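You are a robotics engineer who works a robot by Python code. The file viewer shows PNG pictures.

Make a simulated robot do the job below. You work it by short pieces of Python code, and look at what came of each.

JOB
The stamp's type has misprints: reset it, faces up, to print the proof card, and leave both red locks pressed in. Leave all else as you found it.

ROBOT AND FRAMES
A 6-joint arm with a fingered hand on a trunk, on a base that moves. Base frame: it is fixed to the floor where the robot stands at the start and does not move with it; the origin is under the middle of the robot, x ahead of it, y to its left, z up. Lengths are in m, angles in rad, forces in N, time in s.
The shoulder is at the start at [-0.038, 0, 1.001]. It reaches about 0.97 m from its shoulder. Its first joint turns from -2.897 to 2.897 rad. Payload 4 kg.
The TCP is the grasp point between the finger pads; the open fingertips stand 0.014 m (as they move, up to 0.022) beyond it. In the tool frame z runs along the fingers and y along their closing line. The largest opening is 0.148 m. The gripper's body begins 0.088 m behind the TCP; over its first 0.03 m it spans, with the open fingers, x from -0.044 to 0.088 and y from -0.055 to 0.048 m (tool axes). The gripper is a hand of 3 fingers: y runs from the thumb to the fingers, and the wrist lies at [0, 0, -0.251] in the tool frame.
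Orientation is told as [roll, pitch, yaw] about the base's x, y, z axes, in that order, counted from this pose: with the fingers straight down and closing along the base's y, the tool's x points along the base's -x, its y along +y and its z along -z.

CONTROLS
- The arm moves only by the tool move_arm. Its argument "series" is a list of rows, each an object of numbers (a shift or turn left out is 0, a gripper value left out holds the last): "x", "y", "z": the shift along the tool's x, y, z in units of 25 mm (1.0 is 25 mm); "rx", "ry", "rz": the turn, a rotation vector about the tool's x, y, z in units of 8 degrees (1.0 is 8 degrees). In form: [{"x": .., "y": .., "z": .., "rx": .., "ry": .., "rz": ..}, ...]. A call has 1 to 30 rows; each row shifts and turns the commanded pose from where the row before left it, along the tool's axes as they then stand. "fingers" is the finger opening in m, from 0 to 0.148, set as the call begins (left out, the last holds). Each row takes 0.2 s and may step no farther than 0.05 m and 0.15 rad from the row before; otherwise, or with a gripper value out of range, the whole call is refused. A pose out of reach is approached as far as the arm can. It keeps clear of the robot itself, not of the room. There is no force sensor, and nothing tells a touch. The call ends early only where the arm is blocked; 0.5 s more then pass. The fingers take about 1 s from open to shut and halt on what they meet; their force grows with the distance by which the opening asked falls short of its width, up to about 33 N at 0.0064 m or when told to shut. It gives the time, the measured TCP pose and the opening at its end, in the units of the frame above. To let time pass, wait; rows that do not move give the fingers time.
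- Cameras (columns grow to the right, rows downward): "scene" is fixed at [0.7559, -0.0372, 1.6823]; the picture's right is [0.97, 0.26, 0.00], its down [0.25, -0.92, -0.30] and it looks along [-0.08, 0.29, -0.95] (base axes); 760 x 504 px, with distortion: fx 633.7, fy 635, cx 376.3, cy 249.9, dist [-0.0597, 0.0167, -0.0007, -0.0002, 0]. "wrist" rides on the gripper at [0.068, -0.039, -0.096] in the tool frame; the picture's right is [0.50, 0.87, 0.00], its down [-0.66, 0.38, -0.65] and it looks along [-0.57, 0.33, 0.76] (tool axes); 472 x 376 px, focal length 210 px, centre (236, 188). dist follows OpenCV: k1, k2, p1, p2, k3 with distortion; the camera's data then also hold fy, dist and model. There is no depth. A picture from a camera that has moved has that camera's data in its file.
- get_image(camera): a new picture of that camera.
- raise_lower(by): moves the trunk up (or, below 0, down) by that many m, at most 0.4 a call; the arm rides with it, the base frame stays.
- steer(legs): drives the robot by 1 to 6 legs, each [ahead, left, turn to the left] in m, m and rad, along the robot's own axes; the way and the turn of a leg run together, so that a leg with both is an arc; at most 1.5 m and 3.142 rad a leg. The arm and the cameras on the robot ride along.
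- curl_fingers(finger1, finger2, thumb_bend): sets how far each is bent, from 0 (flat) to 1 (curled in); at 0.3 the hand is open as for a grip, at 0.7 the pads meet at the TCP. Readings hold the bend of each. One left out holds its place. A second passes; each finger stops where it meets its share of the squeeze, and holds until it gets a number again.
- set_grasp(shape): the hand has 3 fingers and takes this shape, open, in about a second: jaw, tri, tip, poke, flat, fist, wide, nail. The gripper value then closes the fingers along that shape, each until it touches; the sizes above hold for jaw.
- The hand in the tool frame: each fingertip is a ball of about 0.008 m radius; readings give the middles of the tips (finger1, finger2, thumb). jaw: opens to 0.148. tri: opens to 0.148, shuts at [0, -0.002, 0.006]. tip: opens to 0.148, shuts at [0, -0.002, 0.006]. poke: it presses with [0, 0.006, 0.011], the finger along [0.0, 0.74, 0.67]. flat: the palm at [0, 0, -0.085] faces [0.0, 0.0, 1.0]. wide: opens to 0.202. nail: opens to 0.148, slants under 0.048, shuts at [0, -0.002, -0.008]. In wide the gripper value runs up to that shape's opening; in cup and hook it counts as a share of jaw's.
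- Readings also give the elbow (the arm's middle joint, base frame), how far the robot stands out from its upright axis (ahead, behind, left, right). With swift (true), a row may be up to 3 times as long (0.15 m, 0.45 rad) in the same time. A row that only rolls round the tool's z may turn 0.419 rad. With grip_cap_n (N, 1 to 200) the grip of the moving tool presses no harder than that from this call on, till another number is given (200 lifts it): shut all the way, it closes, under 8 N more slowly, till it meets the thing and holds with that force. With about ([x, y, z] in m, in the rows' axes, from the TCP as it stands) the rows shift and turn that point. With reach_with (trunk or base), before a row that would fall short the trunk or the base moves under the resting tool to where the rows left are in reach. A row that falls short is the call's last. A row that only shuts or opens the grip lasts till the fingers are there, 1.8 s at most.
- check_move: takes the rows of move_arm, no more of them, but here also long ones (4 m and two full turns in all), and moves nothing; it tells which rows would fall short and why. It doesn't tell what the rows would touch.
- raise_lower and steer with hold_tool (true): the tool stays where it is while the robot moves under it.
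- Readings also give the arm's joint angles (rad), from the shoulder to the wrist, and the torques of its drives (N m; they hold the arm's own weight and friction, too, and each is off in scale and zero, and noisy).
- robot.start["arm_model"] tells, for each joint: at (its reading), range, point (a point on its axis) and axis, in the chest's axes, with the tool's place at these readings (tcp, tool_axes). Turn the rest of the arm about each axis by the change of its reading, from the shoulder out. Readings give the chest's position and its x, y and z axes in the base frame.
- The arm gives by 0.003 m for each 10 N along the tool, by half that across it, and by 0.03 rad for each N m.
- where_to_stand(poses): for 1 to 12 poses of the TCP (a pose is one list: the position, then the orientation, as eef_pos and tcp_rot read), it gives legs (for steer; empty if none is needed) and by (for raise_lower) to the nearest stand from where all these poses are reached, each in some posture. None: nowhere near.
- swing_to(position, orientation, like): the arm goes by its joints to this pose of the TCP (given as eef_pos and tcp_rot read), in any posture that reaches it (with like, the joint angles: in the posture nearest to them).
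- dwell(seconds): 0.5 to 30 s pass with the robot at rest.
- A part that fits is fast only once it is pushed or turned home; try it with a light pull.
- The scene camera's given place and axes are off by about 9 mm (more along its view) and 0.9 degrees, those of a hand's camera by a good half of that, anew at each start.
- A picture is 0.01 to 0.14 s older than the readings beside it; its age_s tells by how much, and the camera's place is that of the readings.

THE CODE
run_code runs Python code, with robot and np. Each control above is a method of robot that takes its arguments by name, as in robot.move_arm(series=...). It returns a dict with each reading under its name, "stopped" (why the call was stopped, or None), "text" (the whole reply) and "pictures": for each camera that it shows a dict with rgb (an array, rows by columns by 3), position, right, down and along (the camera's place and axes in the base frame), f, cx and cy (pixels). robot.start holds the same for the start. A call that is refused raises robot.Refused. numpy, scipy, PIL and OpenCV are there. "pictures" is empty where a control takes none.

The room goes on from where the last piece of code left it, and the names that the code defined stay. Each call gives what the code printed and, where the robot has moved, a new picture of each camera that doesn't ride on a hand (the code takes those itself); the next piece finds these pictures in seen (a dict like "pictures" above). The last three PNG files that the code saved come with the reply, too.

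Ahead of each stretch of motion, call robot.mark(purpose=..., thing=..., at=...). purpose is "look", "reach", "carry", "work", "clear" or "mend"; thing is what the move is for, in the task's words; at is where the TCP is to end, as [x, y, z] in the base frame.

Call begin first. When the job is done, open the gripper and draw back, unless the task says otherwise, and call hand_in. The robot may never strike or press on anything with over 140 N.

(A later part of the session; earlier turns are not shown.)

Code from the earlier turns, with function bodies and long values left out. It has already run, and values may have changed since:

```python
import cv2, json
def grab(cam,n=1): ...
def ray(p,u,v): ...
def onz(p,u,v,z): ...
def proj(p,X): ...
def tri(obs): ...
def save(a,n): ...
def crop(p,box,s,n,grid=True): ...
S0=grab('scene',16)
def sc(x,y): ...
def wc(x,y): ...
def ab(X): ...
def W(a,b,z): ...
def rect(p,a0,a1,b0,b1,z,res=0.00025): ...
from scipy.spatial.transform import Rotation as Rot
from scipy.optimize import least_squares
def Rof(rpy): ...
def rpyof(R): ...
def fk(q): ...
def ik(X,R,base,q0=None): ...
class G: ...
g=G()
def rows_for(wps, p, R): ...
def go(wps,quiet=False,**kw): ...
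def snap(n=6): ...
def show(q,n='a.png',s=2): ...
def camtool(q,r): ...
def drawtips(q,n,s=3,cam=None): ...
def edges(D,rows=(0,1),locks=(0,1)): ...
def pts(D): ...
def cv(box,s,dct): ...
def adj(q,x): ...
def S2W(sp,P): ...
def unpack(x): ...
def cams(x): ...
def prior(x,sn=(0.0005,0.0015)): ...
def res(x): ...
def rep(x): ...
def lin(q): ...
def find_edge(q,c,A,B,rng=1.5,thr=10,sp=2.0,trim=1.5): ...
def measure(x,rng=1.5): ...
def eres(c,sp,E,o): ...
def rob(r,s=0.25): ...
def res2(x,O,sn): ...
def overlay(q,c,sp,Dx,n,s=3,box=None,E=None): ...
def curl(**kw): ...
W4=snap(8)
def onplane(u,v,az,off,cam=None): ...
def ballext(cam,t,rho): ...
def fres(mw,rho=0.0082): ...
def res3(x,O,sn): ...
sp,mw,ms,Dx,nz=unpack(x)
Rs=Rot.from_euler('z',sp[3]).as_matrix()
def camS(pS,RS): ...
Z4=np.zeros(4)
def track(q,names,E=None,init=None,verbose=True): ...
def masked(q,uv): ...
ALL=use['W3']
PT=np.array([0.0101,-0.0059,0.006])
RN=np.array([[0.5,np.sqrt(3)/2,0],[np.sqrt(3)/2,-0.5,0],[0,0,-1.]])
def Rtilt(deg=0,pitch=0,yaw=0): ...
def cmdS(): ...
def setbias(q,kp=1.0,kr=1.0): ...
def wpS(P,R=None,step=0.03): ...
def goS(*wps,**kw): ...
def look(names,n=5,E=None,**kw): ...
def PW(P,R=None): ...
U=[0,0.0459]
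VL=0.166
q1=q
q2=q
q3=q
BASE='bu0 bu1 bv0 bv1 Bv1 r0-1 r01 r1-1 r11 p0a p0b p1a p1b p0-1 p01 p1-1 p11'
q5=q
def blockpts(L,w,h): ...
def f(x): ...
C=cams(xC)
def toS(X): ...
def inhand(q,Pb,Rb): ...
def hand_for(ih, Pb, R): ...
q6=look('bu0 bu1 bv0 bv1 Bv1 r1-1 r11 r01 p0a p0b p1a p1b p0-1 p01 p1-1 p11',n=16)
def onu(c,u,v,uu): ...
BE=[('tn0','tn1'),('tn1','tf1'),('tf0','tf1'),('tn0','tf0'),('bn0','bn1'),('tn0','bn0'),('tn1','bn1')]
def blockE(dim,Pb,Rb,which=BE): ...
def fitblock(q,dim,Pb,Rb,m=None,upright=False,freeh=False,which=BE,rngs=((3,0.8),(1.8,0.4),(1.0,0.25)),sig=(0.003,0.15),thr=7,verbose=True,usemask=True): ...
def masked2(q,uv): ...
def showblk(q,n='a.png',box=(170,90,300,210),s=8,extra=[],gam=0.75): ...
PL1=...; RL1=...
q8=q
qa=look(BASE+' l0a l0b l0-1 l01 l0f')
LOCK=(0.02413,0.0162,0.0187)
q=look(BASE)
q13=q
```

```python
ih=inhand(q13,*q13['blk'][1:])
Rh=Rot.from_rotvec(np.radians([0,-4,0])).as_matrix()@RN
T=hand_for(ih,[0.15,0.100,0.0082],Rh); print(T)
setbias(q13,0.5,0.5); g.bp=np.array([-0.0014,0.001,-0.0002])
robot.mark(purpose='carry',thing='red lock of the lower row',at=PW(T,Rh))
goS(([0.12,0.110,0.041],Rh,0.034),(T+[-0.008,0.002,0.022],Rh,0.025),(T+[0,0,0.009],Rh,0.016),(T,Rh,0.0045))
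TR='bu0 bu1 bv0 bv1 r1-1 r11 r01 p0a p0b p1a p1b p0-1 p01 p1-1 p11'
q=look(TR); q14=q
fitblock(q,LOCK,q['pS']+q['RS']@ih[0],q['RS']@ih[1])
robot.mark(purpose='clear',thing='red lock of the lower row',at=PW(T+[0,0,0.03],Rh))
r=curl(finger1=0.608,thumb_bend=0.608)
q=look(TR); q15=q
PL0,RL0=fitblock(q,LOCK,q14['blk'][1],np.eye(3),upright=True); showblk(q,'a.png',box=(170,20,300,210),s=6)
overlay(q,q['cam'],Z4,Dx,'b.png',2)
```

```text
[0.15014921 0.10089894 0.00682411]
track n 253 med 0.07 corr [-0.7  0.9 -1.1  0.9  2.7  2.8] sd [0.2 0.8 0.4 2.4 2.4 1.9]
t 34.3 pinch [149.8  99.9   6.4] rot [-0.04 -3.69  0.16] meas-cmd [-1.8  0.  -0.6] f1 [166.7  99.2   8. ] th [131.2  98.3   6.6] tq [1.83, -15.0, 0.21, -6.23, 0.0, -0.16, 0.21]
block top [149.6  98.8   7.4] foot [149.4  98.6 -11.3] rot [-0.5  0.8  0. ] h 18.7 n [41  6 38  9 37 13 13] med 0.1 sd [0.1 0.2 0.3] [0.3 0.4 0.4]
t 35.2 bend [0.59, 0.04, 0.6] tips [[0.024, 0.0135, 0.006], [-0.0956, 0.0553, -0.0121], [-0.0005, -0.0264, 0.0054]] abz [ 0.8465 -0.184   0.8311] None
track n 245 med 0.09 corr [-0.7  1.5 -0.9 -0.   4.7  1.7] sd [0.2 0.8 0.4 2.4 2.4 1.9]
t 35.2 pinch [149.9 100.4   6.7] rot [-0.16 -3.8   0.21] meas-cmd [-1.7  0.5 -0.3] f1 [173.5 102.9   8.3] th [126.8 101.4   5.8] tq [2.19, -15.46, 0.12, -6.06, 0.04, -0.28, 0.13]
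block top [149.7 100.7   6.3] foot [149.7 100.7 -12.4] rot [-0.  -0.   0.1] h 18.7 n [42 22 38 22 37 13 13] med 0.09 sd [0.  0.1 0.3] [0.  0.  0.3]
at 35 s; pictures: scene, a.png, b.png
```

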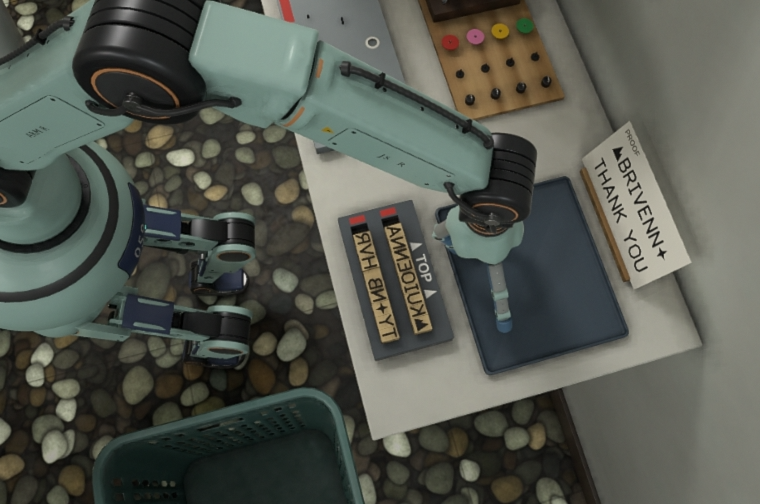

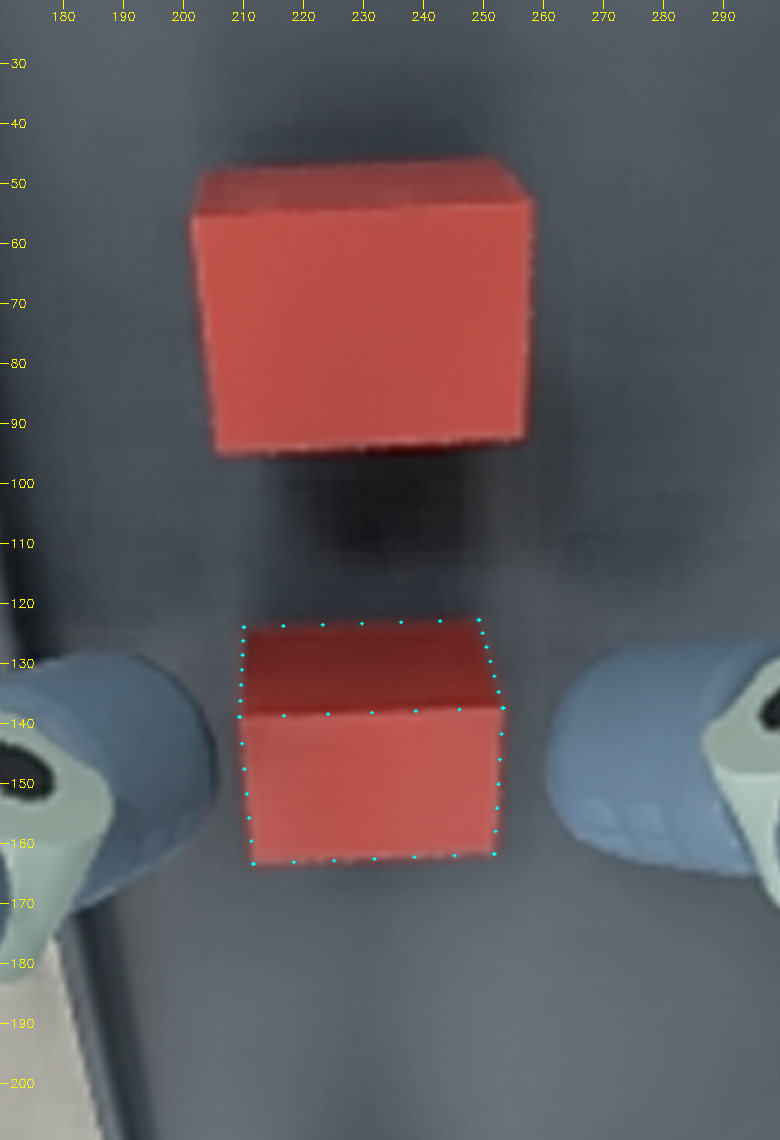

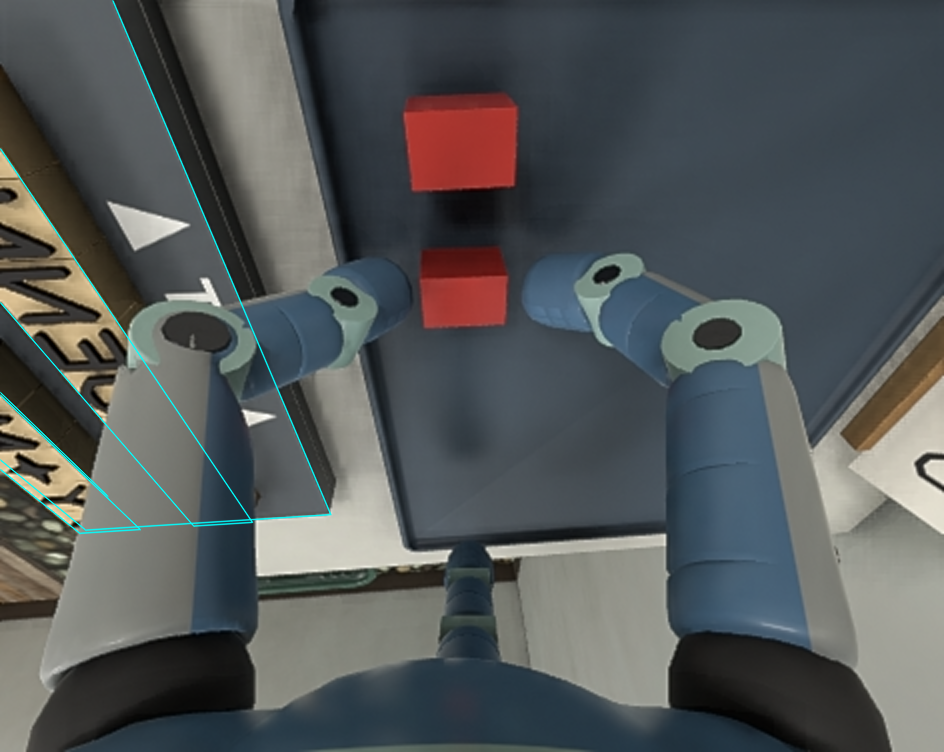

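```python
def rectS(q,u0,u1,v0,v1,w,res=0.0002,cam=None):
    uu=np.arange(u1,u0,-res); vv=np.arange(v1,v0,-res)
    A,B=np.meshgrid(uu,vv,indexing='ij'); X=np.stack([A,B,np.full_like(A,w)],-1).reshape(-1,3)
    uv=proj(cam or q['cam'],X).reshape(*A.shape,2).astype(np.float32)
    return cv2.remap(q['rgb'].astype(np.float32),uv[...,0],uv[...,1],cv2.INTER_CUBIC)
# arrows
def wq(q,x,y,box,s,w=0): return onz(q['cam'],box[0]+x/s-.5,box[1]+y/s-.5,w)
t1=[wq(q1,*p,(60,40),4) for p in [(785,547),(866,570),(780,598)]]; t2=[wq(q1,*p,(60,40),4) for p in [(770,770),(832,786),(765,802)]]
x0=np.array(t1+t2)[:,:2].ravel()
def triE(x):
    P=np.c_[x.reshape(6,2),np.zeros(6)]; return [(f't{k}{i}',P[3*k+i],P[3*k+(i+1)%3]) for k in(0,1) for i in range(3)]
x=x0.copy(); QS=[q1,q2,q5,q6,q3]
for it in range(3):
    OO=[]
    for qq in QS:
        o=[(j,t,*uv,*nr,1) for j,(nm,A,B) in enumerate(triE(x)) for t,uv,nr in find_edge(qq,qq['cam'],A,B,rng=1.2,thr=25,sp=1,trim=2) if not masked(qq,uv)]
        OO.append(np.array(o))
    x=least_squares(lambda x:np.r_[np.concatenate([rob(eres(qq['cam'],Z4,triE(x),o)) for qq,o in zip(QS,OO)]),(x-x0)/0.002],x,x_scale=0.001).x
print(np.round(x.reshape(6,2)*1000,1),[round(float(np.median(abs(eres(qq['cam'],Z4,triE(x),o)))),2) for qq,o in zip(QS,OO)])
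TRI=triE(x)
d=type('o',(),Dx)
# channel outline
def chanE(x):
    E=[]
    for k in(0,1):
        u=x[k]; h=x[2]/2
        E+=[(f'c{k}e',np.array([u-h,x[3],0]),np.array([u+h,x[3],0])),(f'c{k}-1',np.array([u-h,0.160,0]),np.array([u-h,x[3],0])),(f'c{k}1',np.array([u+h,0.160,0]),np.array([u+h,x[3],0]))]
    return E
EALL=edges(Dx)+TRI+[('Bu1',np.array([d.ub1,d.vb0,-d.hb]),np.array([d.ub1,d.vb1,-d.hb]))]
TT=' t00 t01 t02 t10 t11 t12'
_=track(q15,TR+TT,E=EALL); print(q15['pS']+q15['RS']@PT)
PL0,RL0=fitblock(q15,LOCK,PL0,np.eye(3),upright=True); PL1b,RL1b=fitblock(q15,LOCK,PL1,RL1,upright=True)
_=track(W4,ALL+TT,E=EALL)
ref=rectS(W4,-0.03,0.088,-0.02,0.195,0.0125); save(ref,'a.png')
ref2=rectS(q1,-0.03,0.088,-0.02,0.195,0.0125); save(ref2,'b.png')
```

```text
[[ 63.6 129.4]
 [ 81.1 123.1]
 [ 63.4 116.5]
 [ 63.6  58. ]
 [ 81.7  51.7]
 [ 63.2  45.1]] [0.07, 0.12, 0.08, 0.13, 0.09]
track n 312 med 0.1 corr [-0.5  1.9 -0.6 -0.5  3.6  2.6] sd [0.1 0.1 0.2 1.3 1.6 1.3]
[0.1500196  0.10087868 0.00697528]
block top [149.9 101.1   6.6] foot [149.9 101.1 -12.1] rot [-0.  -0.   0.1] h 18.7 n [42 22 38 22 37 13 13] med 0.08 sd [0.  0.1 0.3] [0.  0.  0.3]
block top [149.9 140.5   6.6] foot [149.9 140.5 -12.1] rot [-0.  -0.   1.5] h 18.7 n [55 37 48 38 47  5  7] med 0.13 sd [0.  0.  0.2] [0.  0.  0.2]
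track n 875 med 0.11 corr [-0.3 -0.7  0.1 -0.8  3.7 -0.9] sd [0.1 0.1 0.2 0.9 1.6 0.5]
at 35 s; pictures: a.png, b.png
```

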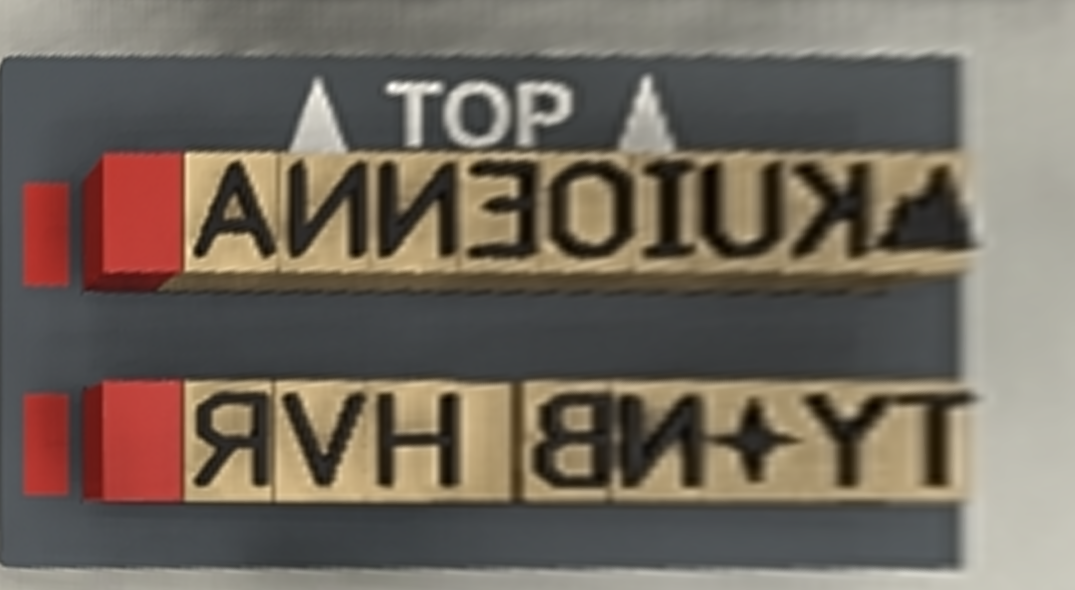

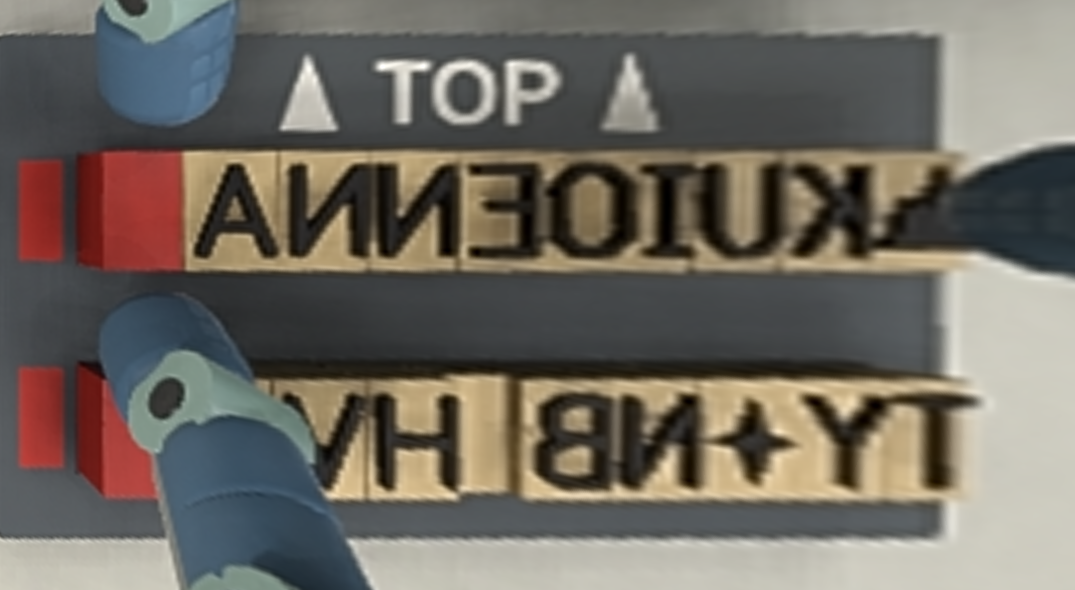

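```python
SLUG=(0.02417,0.0181,0.0217)
BASE2='bu0 bu1 bv0 bv1 Bv1 r0-1 r01 r1-1 r11 p0a p0b p1a p1b p0-1 p01 p1-1 p11'+TT
def lk(n=5,names=None,**kw): return look(names or BASE2,n=n,E=EALL,verbose=False,**kw)
def rowview(q,n='b.png',v0=-0.005,v1=0.18,marks=[]):
    a=rectS(q,-0.02,0.066,v0,v1,0.0119,0.00015); a=np.clip(255*(np.clip(a,0,255)/255)**0.8,0,255).astype(np.uint8).copy()
    for v in np.arange(np.ceil(v0*100)/100,v1,0.01):
        x=int((v1-v)/0.00015); y=int((0.066-0.023)/0.00015); cv2.line(a,(x,y-8),(x,y+8),(255,255,0),1); cv2.putText(a,str(int(round(v*1000))),(x-12,y+22),0,0.4,(255,255,0),1)
    for row,v in marks:
        x=int((v1-v)/0.00015); y=int((0.066-U[row])/0.00015); cv2.line(a,(x,y-100),(x,y-85),(0,255,255),1); cv2.line(a,(x,y+85),(x,y+100),(0,255,255),1)
    save(a,n)
g.bp=np.array([-0.001,0.0008,0.0])
robot.mark(purpose='reach',thing='type slug A',at=PW([U[1],0.1487,0.0094]))
goS((T+[0,0,0.014],Rh,0.008),([0.135,0.106,0.033],Rh,0.02),([U[1]+0.015,0.143,0.036],None,0.03),([U[1]+0.002,0.148,0.031],None,0.02),([U[1],0.1487,0.023],None,0.01),grip_cap_n=10)
q=lk(); qh=q
print(g.r['fingertips'])
showblk(q,'a.png',box=(110,60,360,230),s=5); rowview(q)
```

```text
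t 37.4 pinch [ 45.1 148.   21.8] rot [ 0.11 -0.1   0.04] meas-cmd [-1.8  0.1 -1.2] f1 [ 68.3 149.2  22.5] th [ 22.1 149.1  22.4] tq [2.01, -12.39, 0.39, -5.69, 0.01, -0.09, 0.16]
[[0.0227, 0.0136, 0.0054], [-0.0956, 0.0553, -0.0121], [-0.0005, -0.0264, 0.0054]]
at 37 s; pictures: scene, a.png, b.png
```

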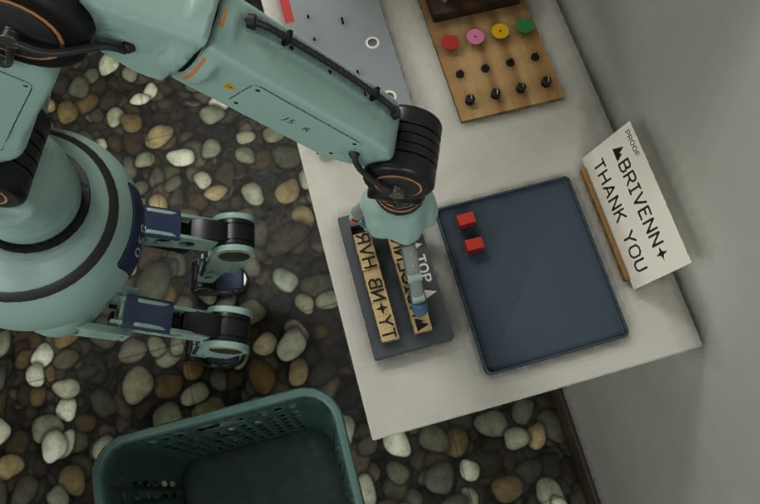

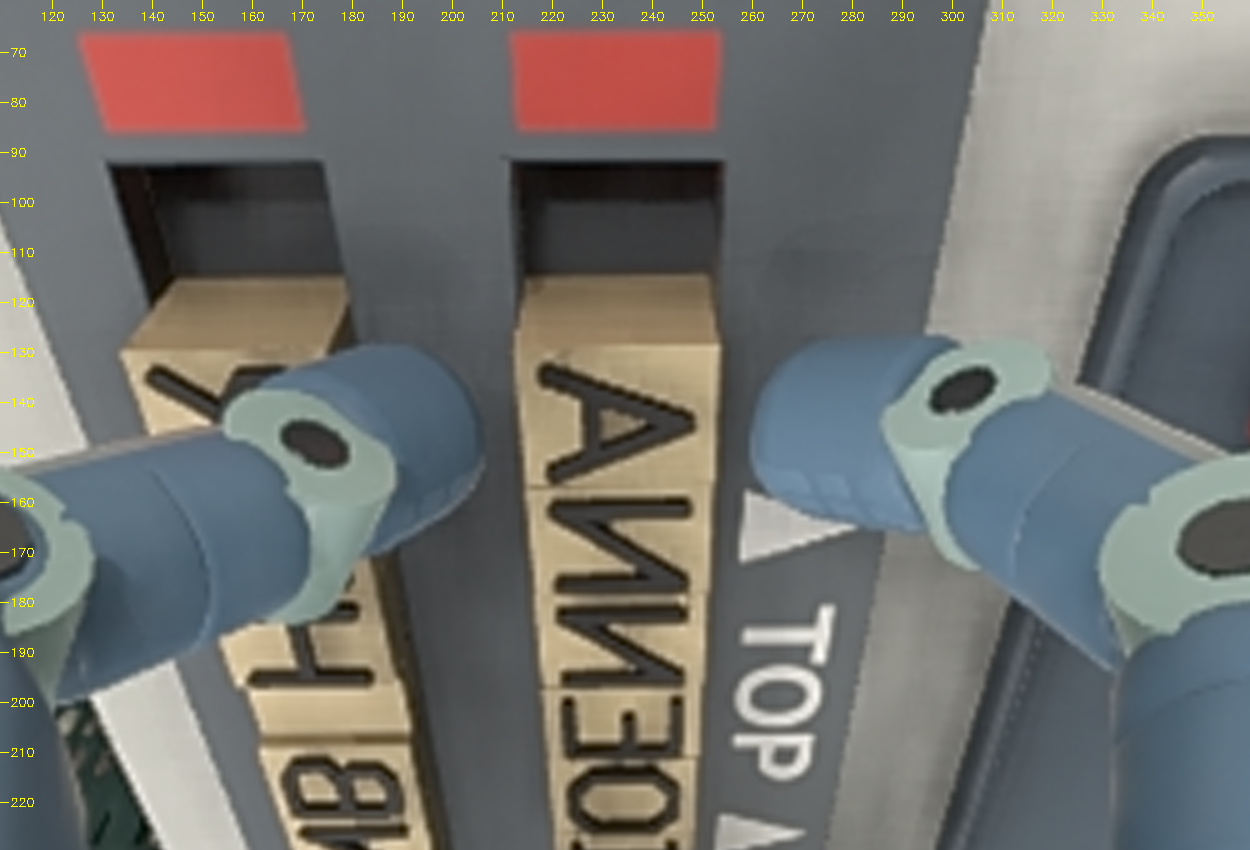

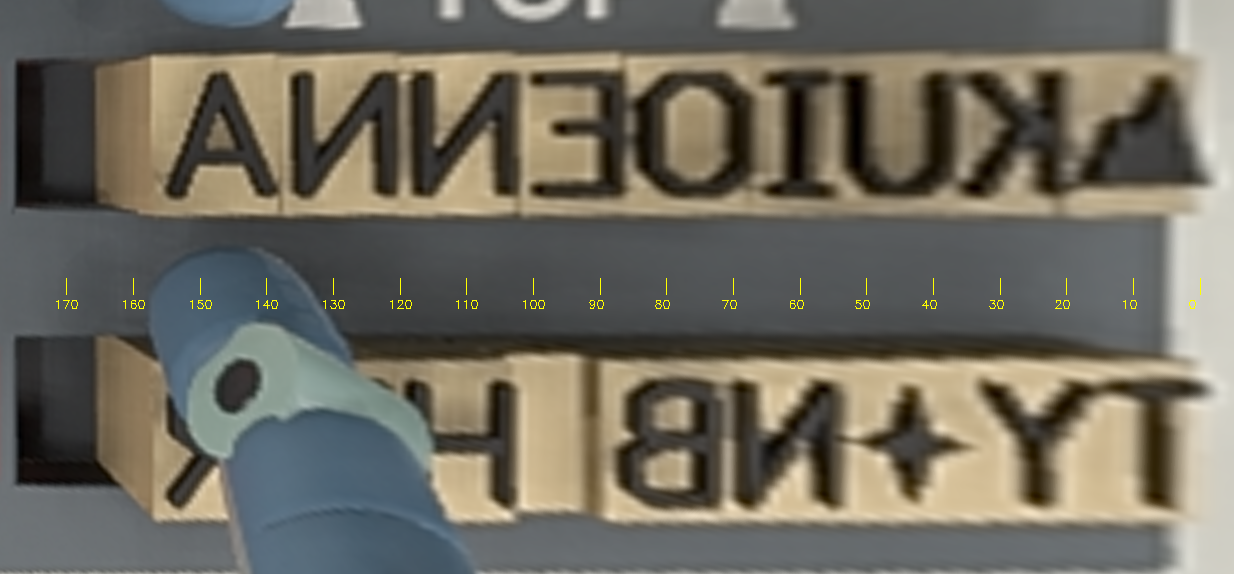

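```python
import matplotlib; matplotlib.use('Agg')
```

```text
Traceback (most recent call last):
  File "code38", line 2, in <module>
    import matplotlib; matplotlib.use('Agg')
    ^^^^^^^^^^^^^^^^^
ModuleNotFoundError: No module named 'matplotlib'
at 37 s; pictures: none, as the robot has not moved
```

```python
def strip(q,row,v0=-0.003,v1=0.162,res=0.00012,cam=None):
    a=rectS(q,U[row]-0.014,U[row]+0.014,v0,v1,0.0119,res,cam=cam); a=np.clip((a-60)*1.6,0,255).astype(np.uint8)
    a=np.vstack([a,np.zeros((26,a.shape[1],3),np.uint8)]).copy()
    for v in np.arange(0,v1,0.002):
        x=int(round((v1-v)/res)); big=round(v*1000)%10==0; y=a.shape[0]-26
        cv2.line(a,(x,y),(x,y+(10 if big else 5)),(255,255,0),1)
        if big: cv2.putText(a,str(int(round(v*1000))),(x-12,y+22),0,0.4,(255,255,0),1)
    return a
cS=C['S0']; cSS=dict(cS); cSS.update(position=Rs.T@(cS['position']-sp[:3]),right=Rs.T@cS['right'],down=Rs.T@cS['down'],along=Rs.T@cS['along'])
qh=lk(16)
save(np.vstack([strip(qh,1),strip(q2,1),strip(q6,1) ,strip(S0,1,cam=cSS)]),'a.png')
save(np.vstack([strip(q8,0),strip(qa,0),strip(qh,0),strip(S0,0,cam=cSS)]),'b.png')
```

```text
t 37.4 pinch [ 45.1 148.   21.8] rot [ 0.11 -0.1   0.04] meas-cmd [-1.8  0.1 -1.2] f1 [ 68.3 149.2  22.5] th [ 22.1 149.1  22.4] tq [2.01, -12.39, 0.39, -5.69, 0.01, -0.09, 0.16]
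at 37 s; pictures: a.png, b.png
```

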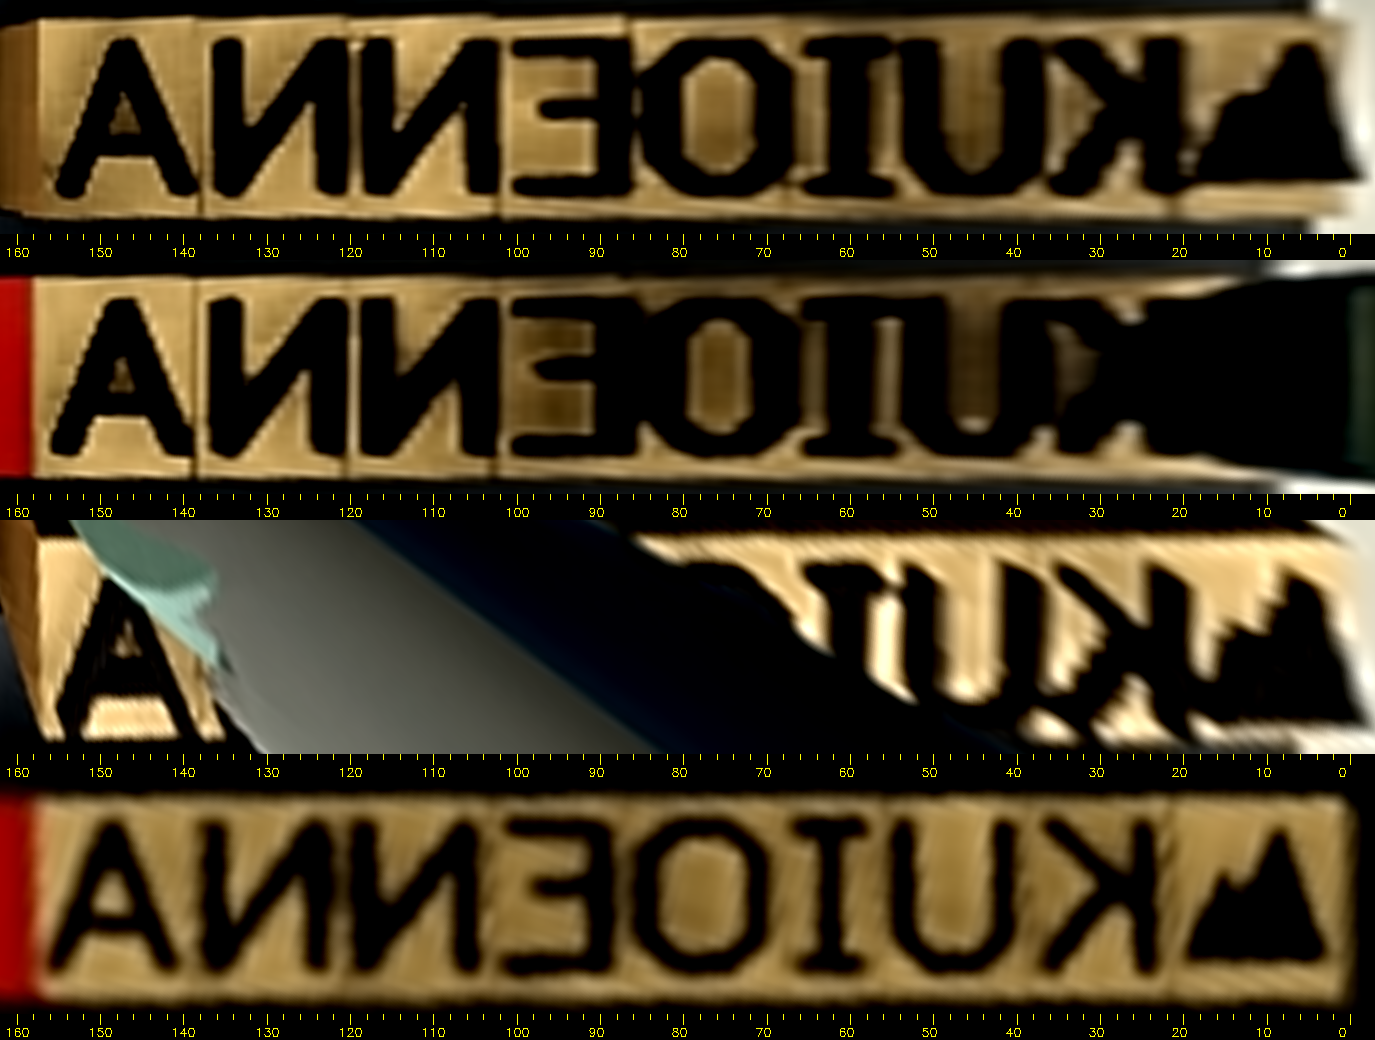

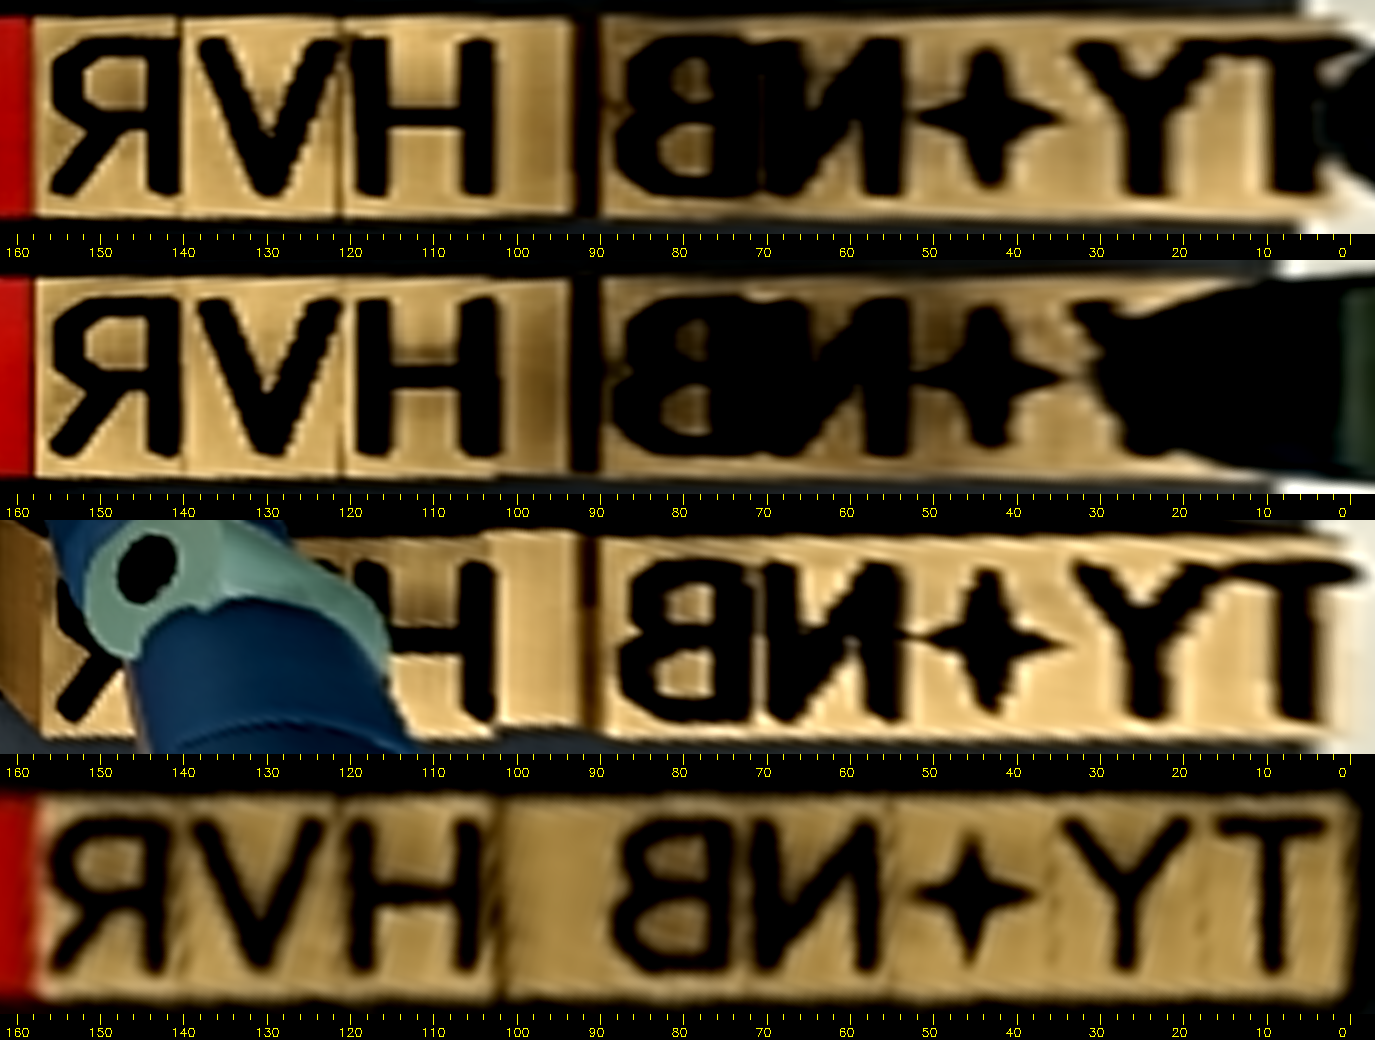

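```python
WID=dict(K=0.017,B=0.017,U=0.0175,R=0.0175,O=0.0185,V=0.0185,A=0.0191,S=0.0191,Y=0.018,H=0.018)
def dimof(n): return (0.02417,WID[n],0.0213)
GRIP=dict(finger1=0.636,thumb_bend=0.630)
setbias(qh)
goS(([U[1],0.1483,0.0092],None,0.006))
qa=lk(3)
r=curl(**GRIP)
qb=lk()
robot.mark(purpose='carry',thing='type slug A',at=PW([0.15,0.055,0.004]))
goS(([U[1],0.1488,0.021],None,0.004),([U[1],0.1488,0.034],None,0.007))
q=lk(); qc=q; print(g.r['fingertips'])
fitblock(q,dimof('A'),q['P']+[0,-0.0005,0.0026],np.eye(3)); showblk(q,'a.png'); showblk(qb,'b.png')
```

```text
t 38.5 pinch [ 46.1 149.3  10.6] rot [ 0.12 -0.02  0.04] meas-cmd [-1.6  1.1  0.3] f1 [ 69.3 150.5  11.2] th [ 23.1 150.3  11.2] tq [2.11, -12.43, 0.13, -5.86, 0.06, -0.07, 0.1]
t 39.7 bend [0.63, 0.04, 0.63] tips [[0.0183, 0.0115, 0.0059], [-0.0956, 0.0553, -0.0121], [-0.0002, -0.0203, 0.0059]] abz [ 0.7412 -0.1343  0.8342] None
t 39.7 pinch [ 45.7 149.5  10.6] rot [ 0.15 -0.08  0.04] meas-cmd [-2.   1.3  0.2] f1 [ 64.9 147.9  10.7] th [ 28.1 147.8  10.6] tq [2.08, -12.69, 0.41, -5.88, -0.08, -0.59, 0.2]
t 41.1 pinch [ 45.7 149.6  35.8] rot [ 0.08 -0.06  0.02] meas-cmd [-2.   0.9  0.7] f1 [ 64.9 148.   35.9] th [ 28.1 147.9  35.9] tq [1.81, -11.95, 0.03, -5.91, -0.02, -0.12, 0.12]
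[[0.0183, 0.0115, 0.0059], [-0.0956, 0.0553, -0.0121], [-0.0002, -0.0203, 0.0059]]
block top [ 46.7 146.5  36.8] foot [ 46.3 146.3  15.5] rot [-0.5  1.  -1.1] h 21.3 n [28 12 36 13 36 15 15] med 0.1 sd [0.  0.2 0.3] [0.3 0.4 0.3]
at 41 s; pictures: scene, a.png, b.png
```

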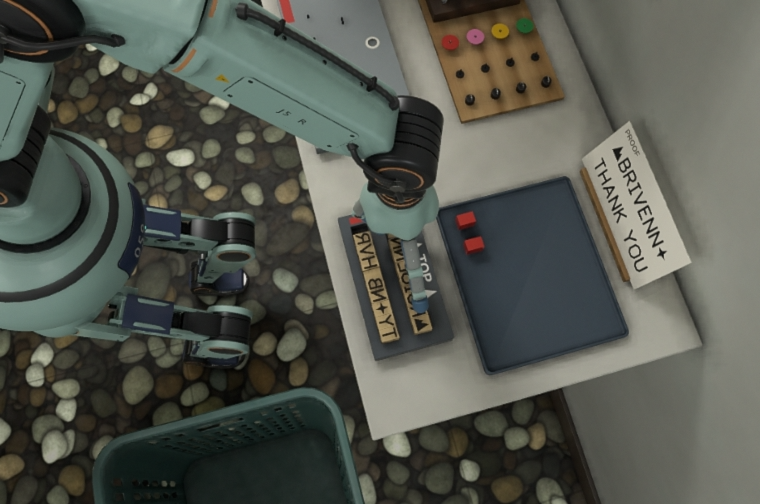

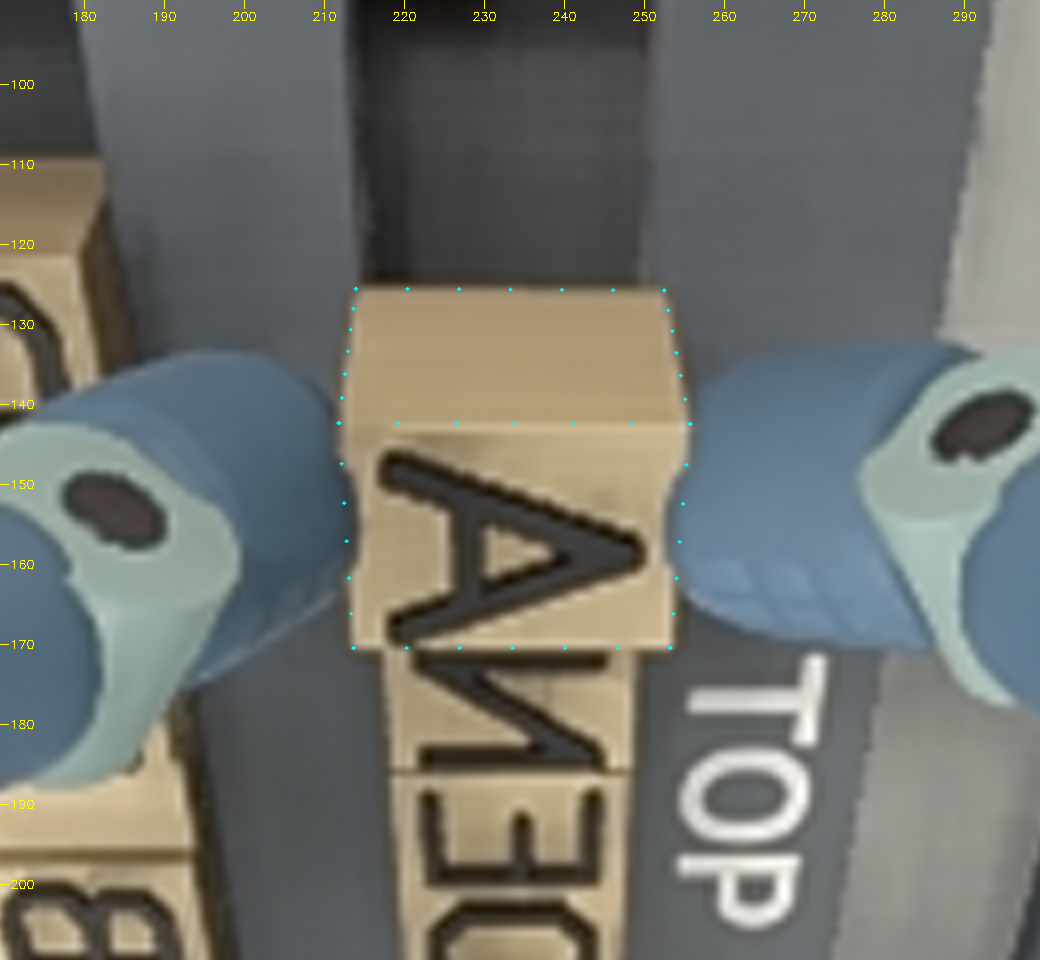

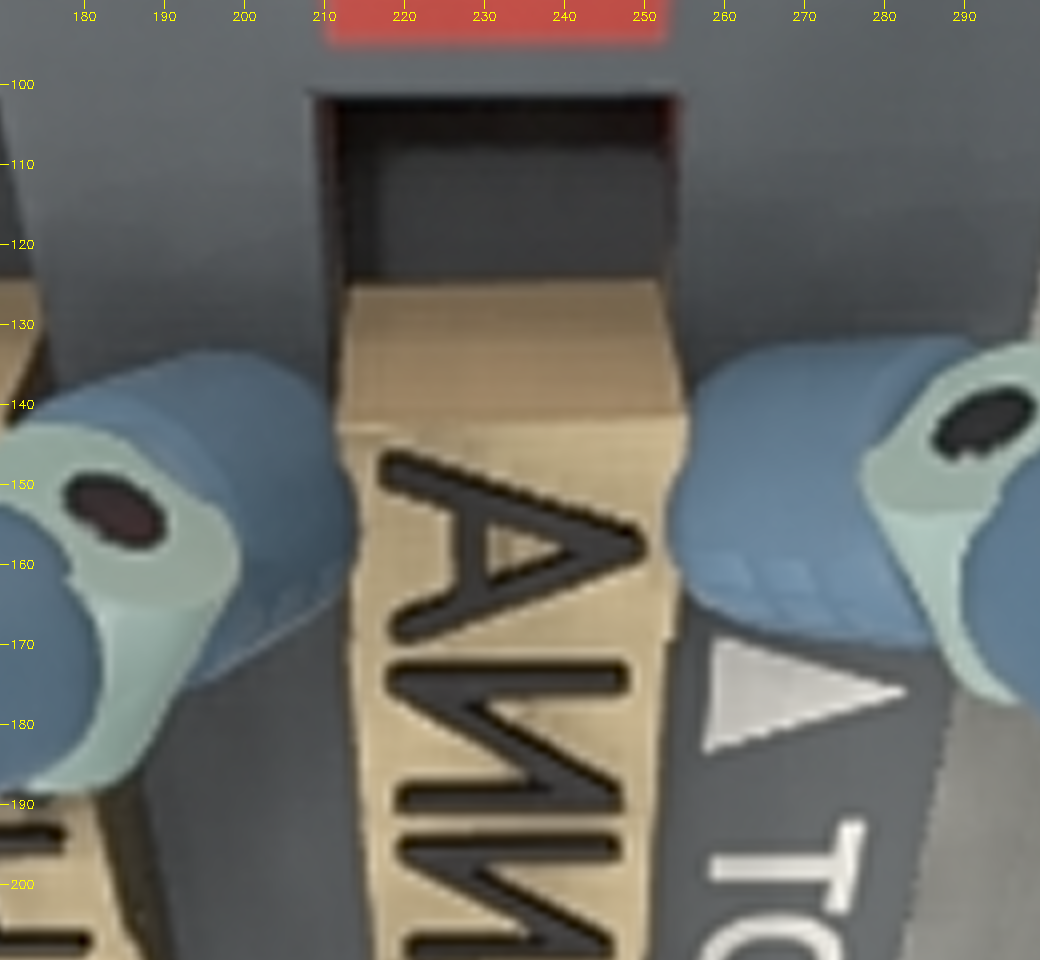

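```python
OPEN=dict(finger1=0.610,thumb_bend=0.610)
TRN='bu0 bu1 Bu1 bv0 bv1 r1-1 r11 r01 p0a p0b p1a p1b p0-1 p01 p1-1 p11'+TT
tray={}
BT=np.array([-0.0016,0.0008,-0.0002])
def to_tray(name,q,spot,w0=0.040):
    ih=inhand(q,*q['blk'][1:]); 
    Rh=ih[1].T; rv=Rot.from_matrix(Rh@RN.T).as_rotvec(); rv[0]=0; Rh=Rot.from_rotvec(rv).as_matrix()@RN
    T=hand_for(ih,[spot[0],spot[1],0.0076],Rh); g.bp=BT.copy()
    robot.mark(purpose='carry',thing='type slug '+name,at=PW(T,Rh))
    P0=q['P']; dirn=(T-P0)*[1,1,0]; dirn/=np.linalg.norm(dirn)
    a=P0+dirn*0.012; a[2]=w0; b=T-dirn*0.028; b[2]=w0-0.002; c=T-dirn*0.006; c[2]=0.028
    goS((a,None,0.02),(b,Rh,0.034),(c,Rh,0.025),(T+[0,0,0.010],Rh,0.016),(T,Rh,0.005))
    robot.mark(purpose='clear',thing='type slug '+name,at=PW(T+[0,0,0.027],Rh))
    curl(**OPEN)
    q2=lk(names=TRN); P,R=fitblock(q2,dimof(name),np.array([spot[0],spot[1],0.0068]),np.eye(3),upright=True)
    tray[name]=(P,R); g.T=(T,Rh); return q2
def hover(name,P,R=None,frm=None,wh=0.023,bias=None):
    # rise from where we are, cross over, come down to the hover height
    pc,Rc_=cmdS(); P0=pc+Rc_@PT+g.bp; R0_=g.bR@Rc_; P=np.array(P,float)
    robot.mark(purpose='reach',thing=name,at=PW(P,R))
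    dirn=(P-P0)*[1,1,0]; L=np.linalg.norm(dirn); dirn/=L
    wps=[]
    if P0[2]<0.02: wps.append(wpS([P0[0],P0[1],P0[2]+0.013],R0_,0.0075))
    if bias is not None: g.bp=np.array(bias)
    a=P0+dirn*min(0.015,L/3); a[2]=0.034; b=P-dirn*min(0.015,L/3); b[2]=0.035; c=P-dirn*0.002; c[2]=wh+0.007; d=P.copy(); d[2]=wh
    wps+=[wpS(a,R0_,0.022),wpS(b,R,0.033),wpS(c,R,0.02),wpS(d,R,0.005)]
    go(wps,quiet=True)
    return lk(names=TRN if P[0]>0.1 else None)
qd=to_tray('A',qc,(0.15,0.060)); showblk(qd,'a.png')
qh=hover('type slug O',[U[1],0.0785,0.0094],bias=[-0.0018,0.0009,0.0])
showblk(qh,'b.png',box=(110,40,360,230),s=5); rowview(qh,'c.png')
```

```text
t 44.0 bend [0.61, 0.04, 0.61] tips [[0.021, 0.0128, 0.0056], [-0.0956, 0.0553, -0.0121], [0.0003, -0.0253, 0.0056]] abz [ 0.8447 -0.2215  0.8295] None
t 44.0 pinch [148.1  61.9   5.9] rot [ 0.45 -0.98  0.93] meas-cmd [-2.5 -0.4 -1. ] f1 [169.7  62.3   6.6] th [126.3  62.7   5.9] tq [2.12, -16.37, 0.25, -6.23, 0.0, -0.2, 0.18]
block top [148.6  59.2   7.6] foot [148.6  59.2 -13.7] rot [ 0.   0.  -0.3] h 21.3 n [42 26 36 26 36 15 15] med 0.06 sd [0.  0.1 0.2] [0.  0.  0.3]
t 46.1 pinch [45.7 78.3 23.6] rot [-0.11  0.13  0.04] meas-cmd [-2.   0.7  0.6] f1 [66.8 79.3 23.3] th [24.  79.5 24.1] tq [2.29, -13.08, 0.25, -5.89, 0.02, -0.17, 0.18]
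at 46 s; pictures: scene, a.png, b.png, c.png
```

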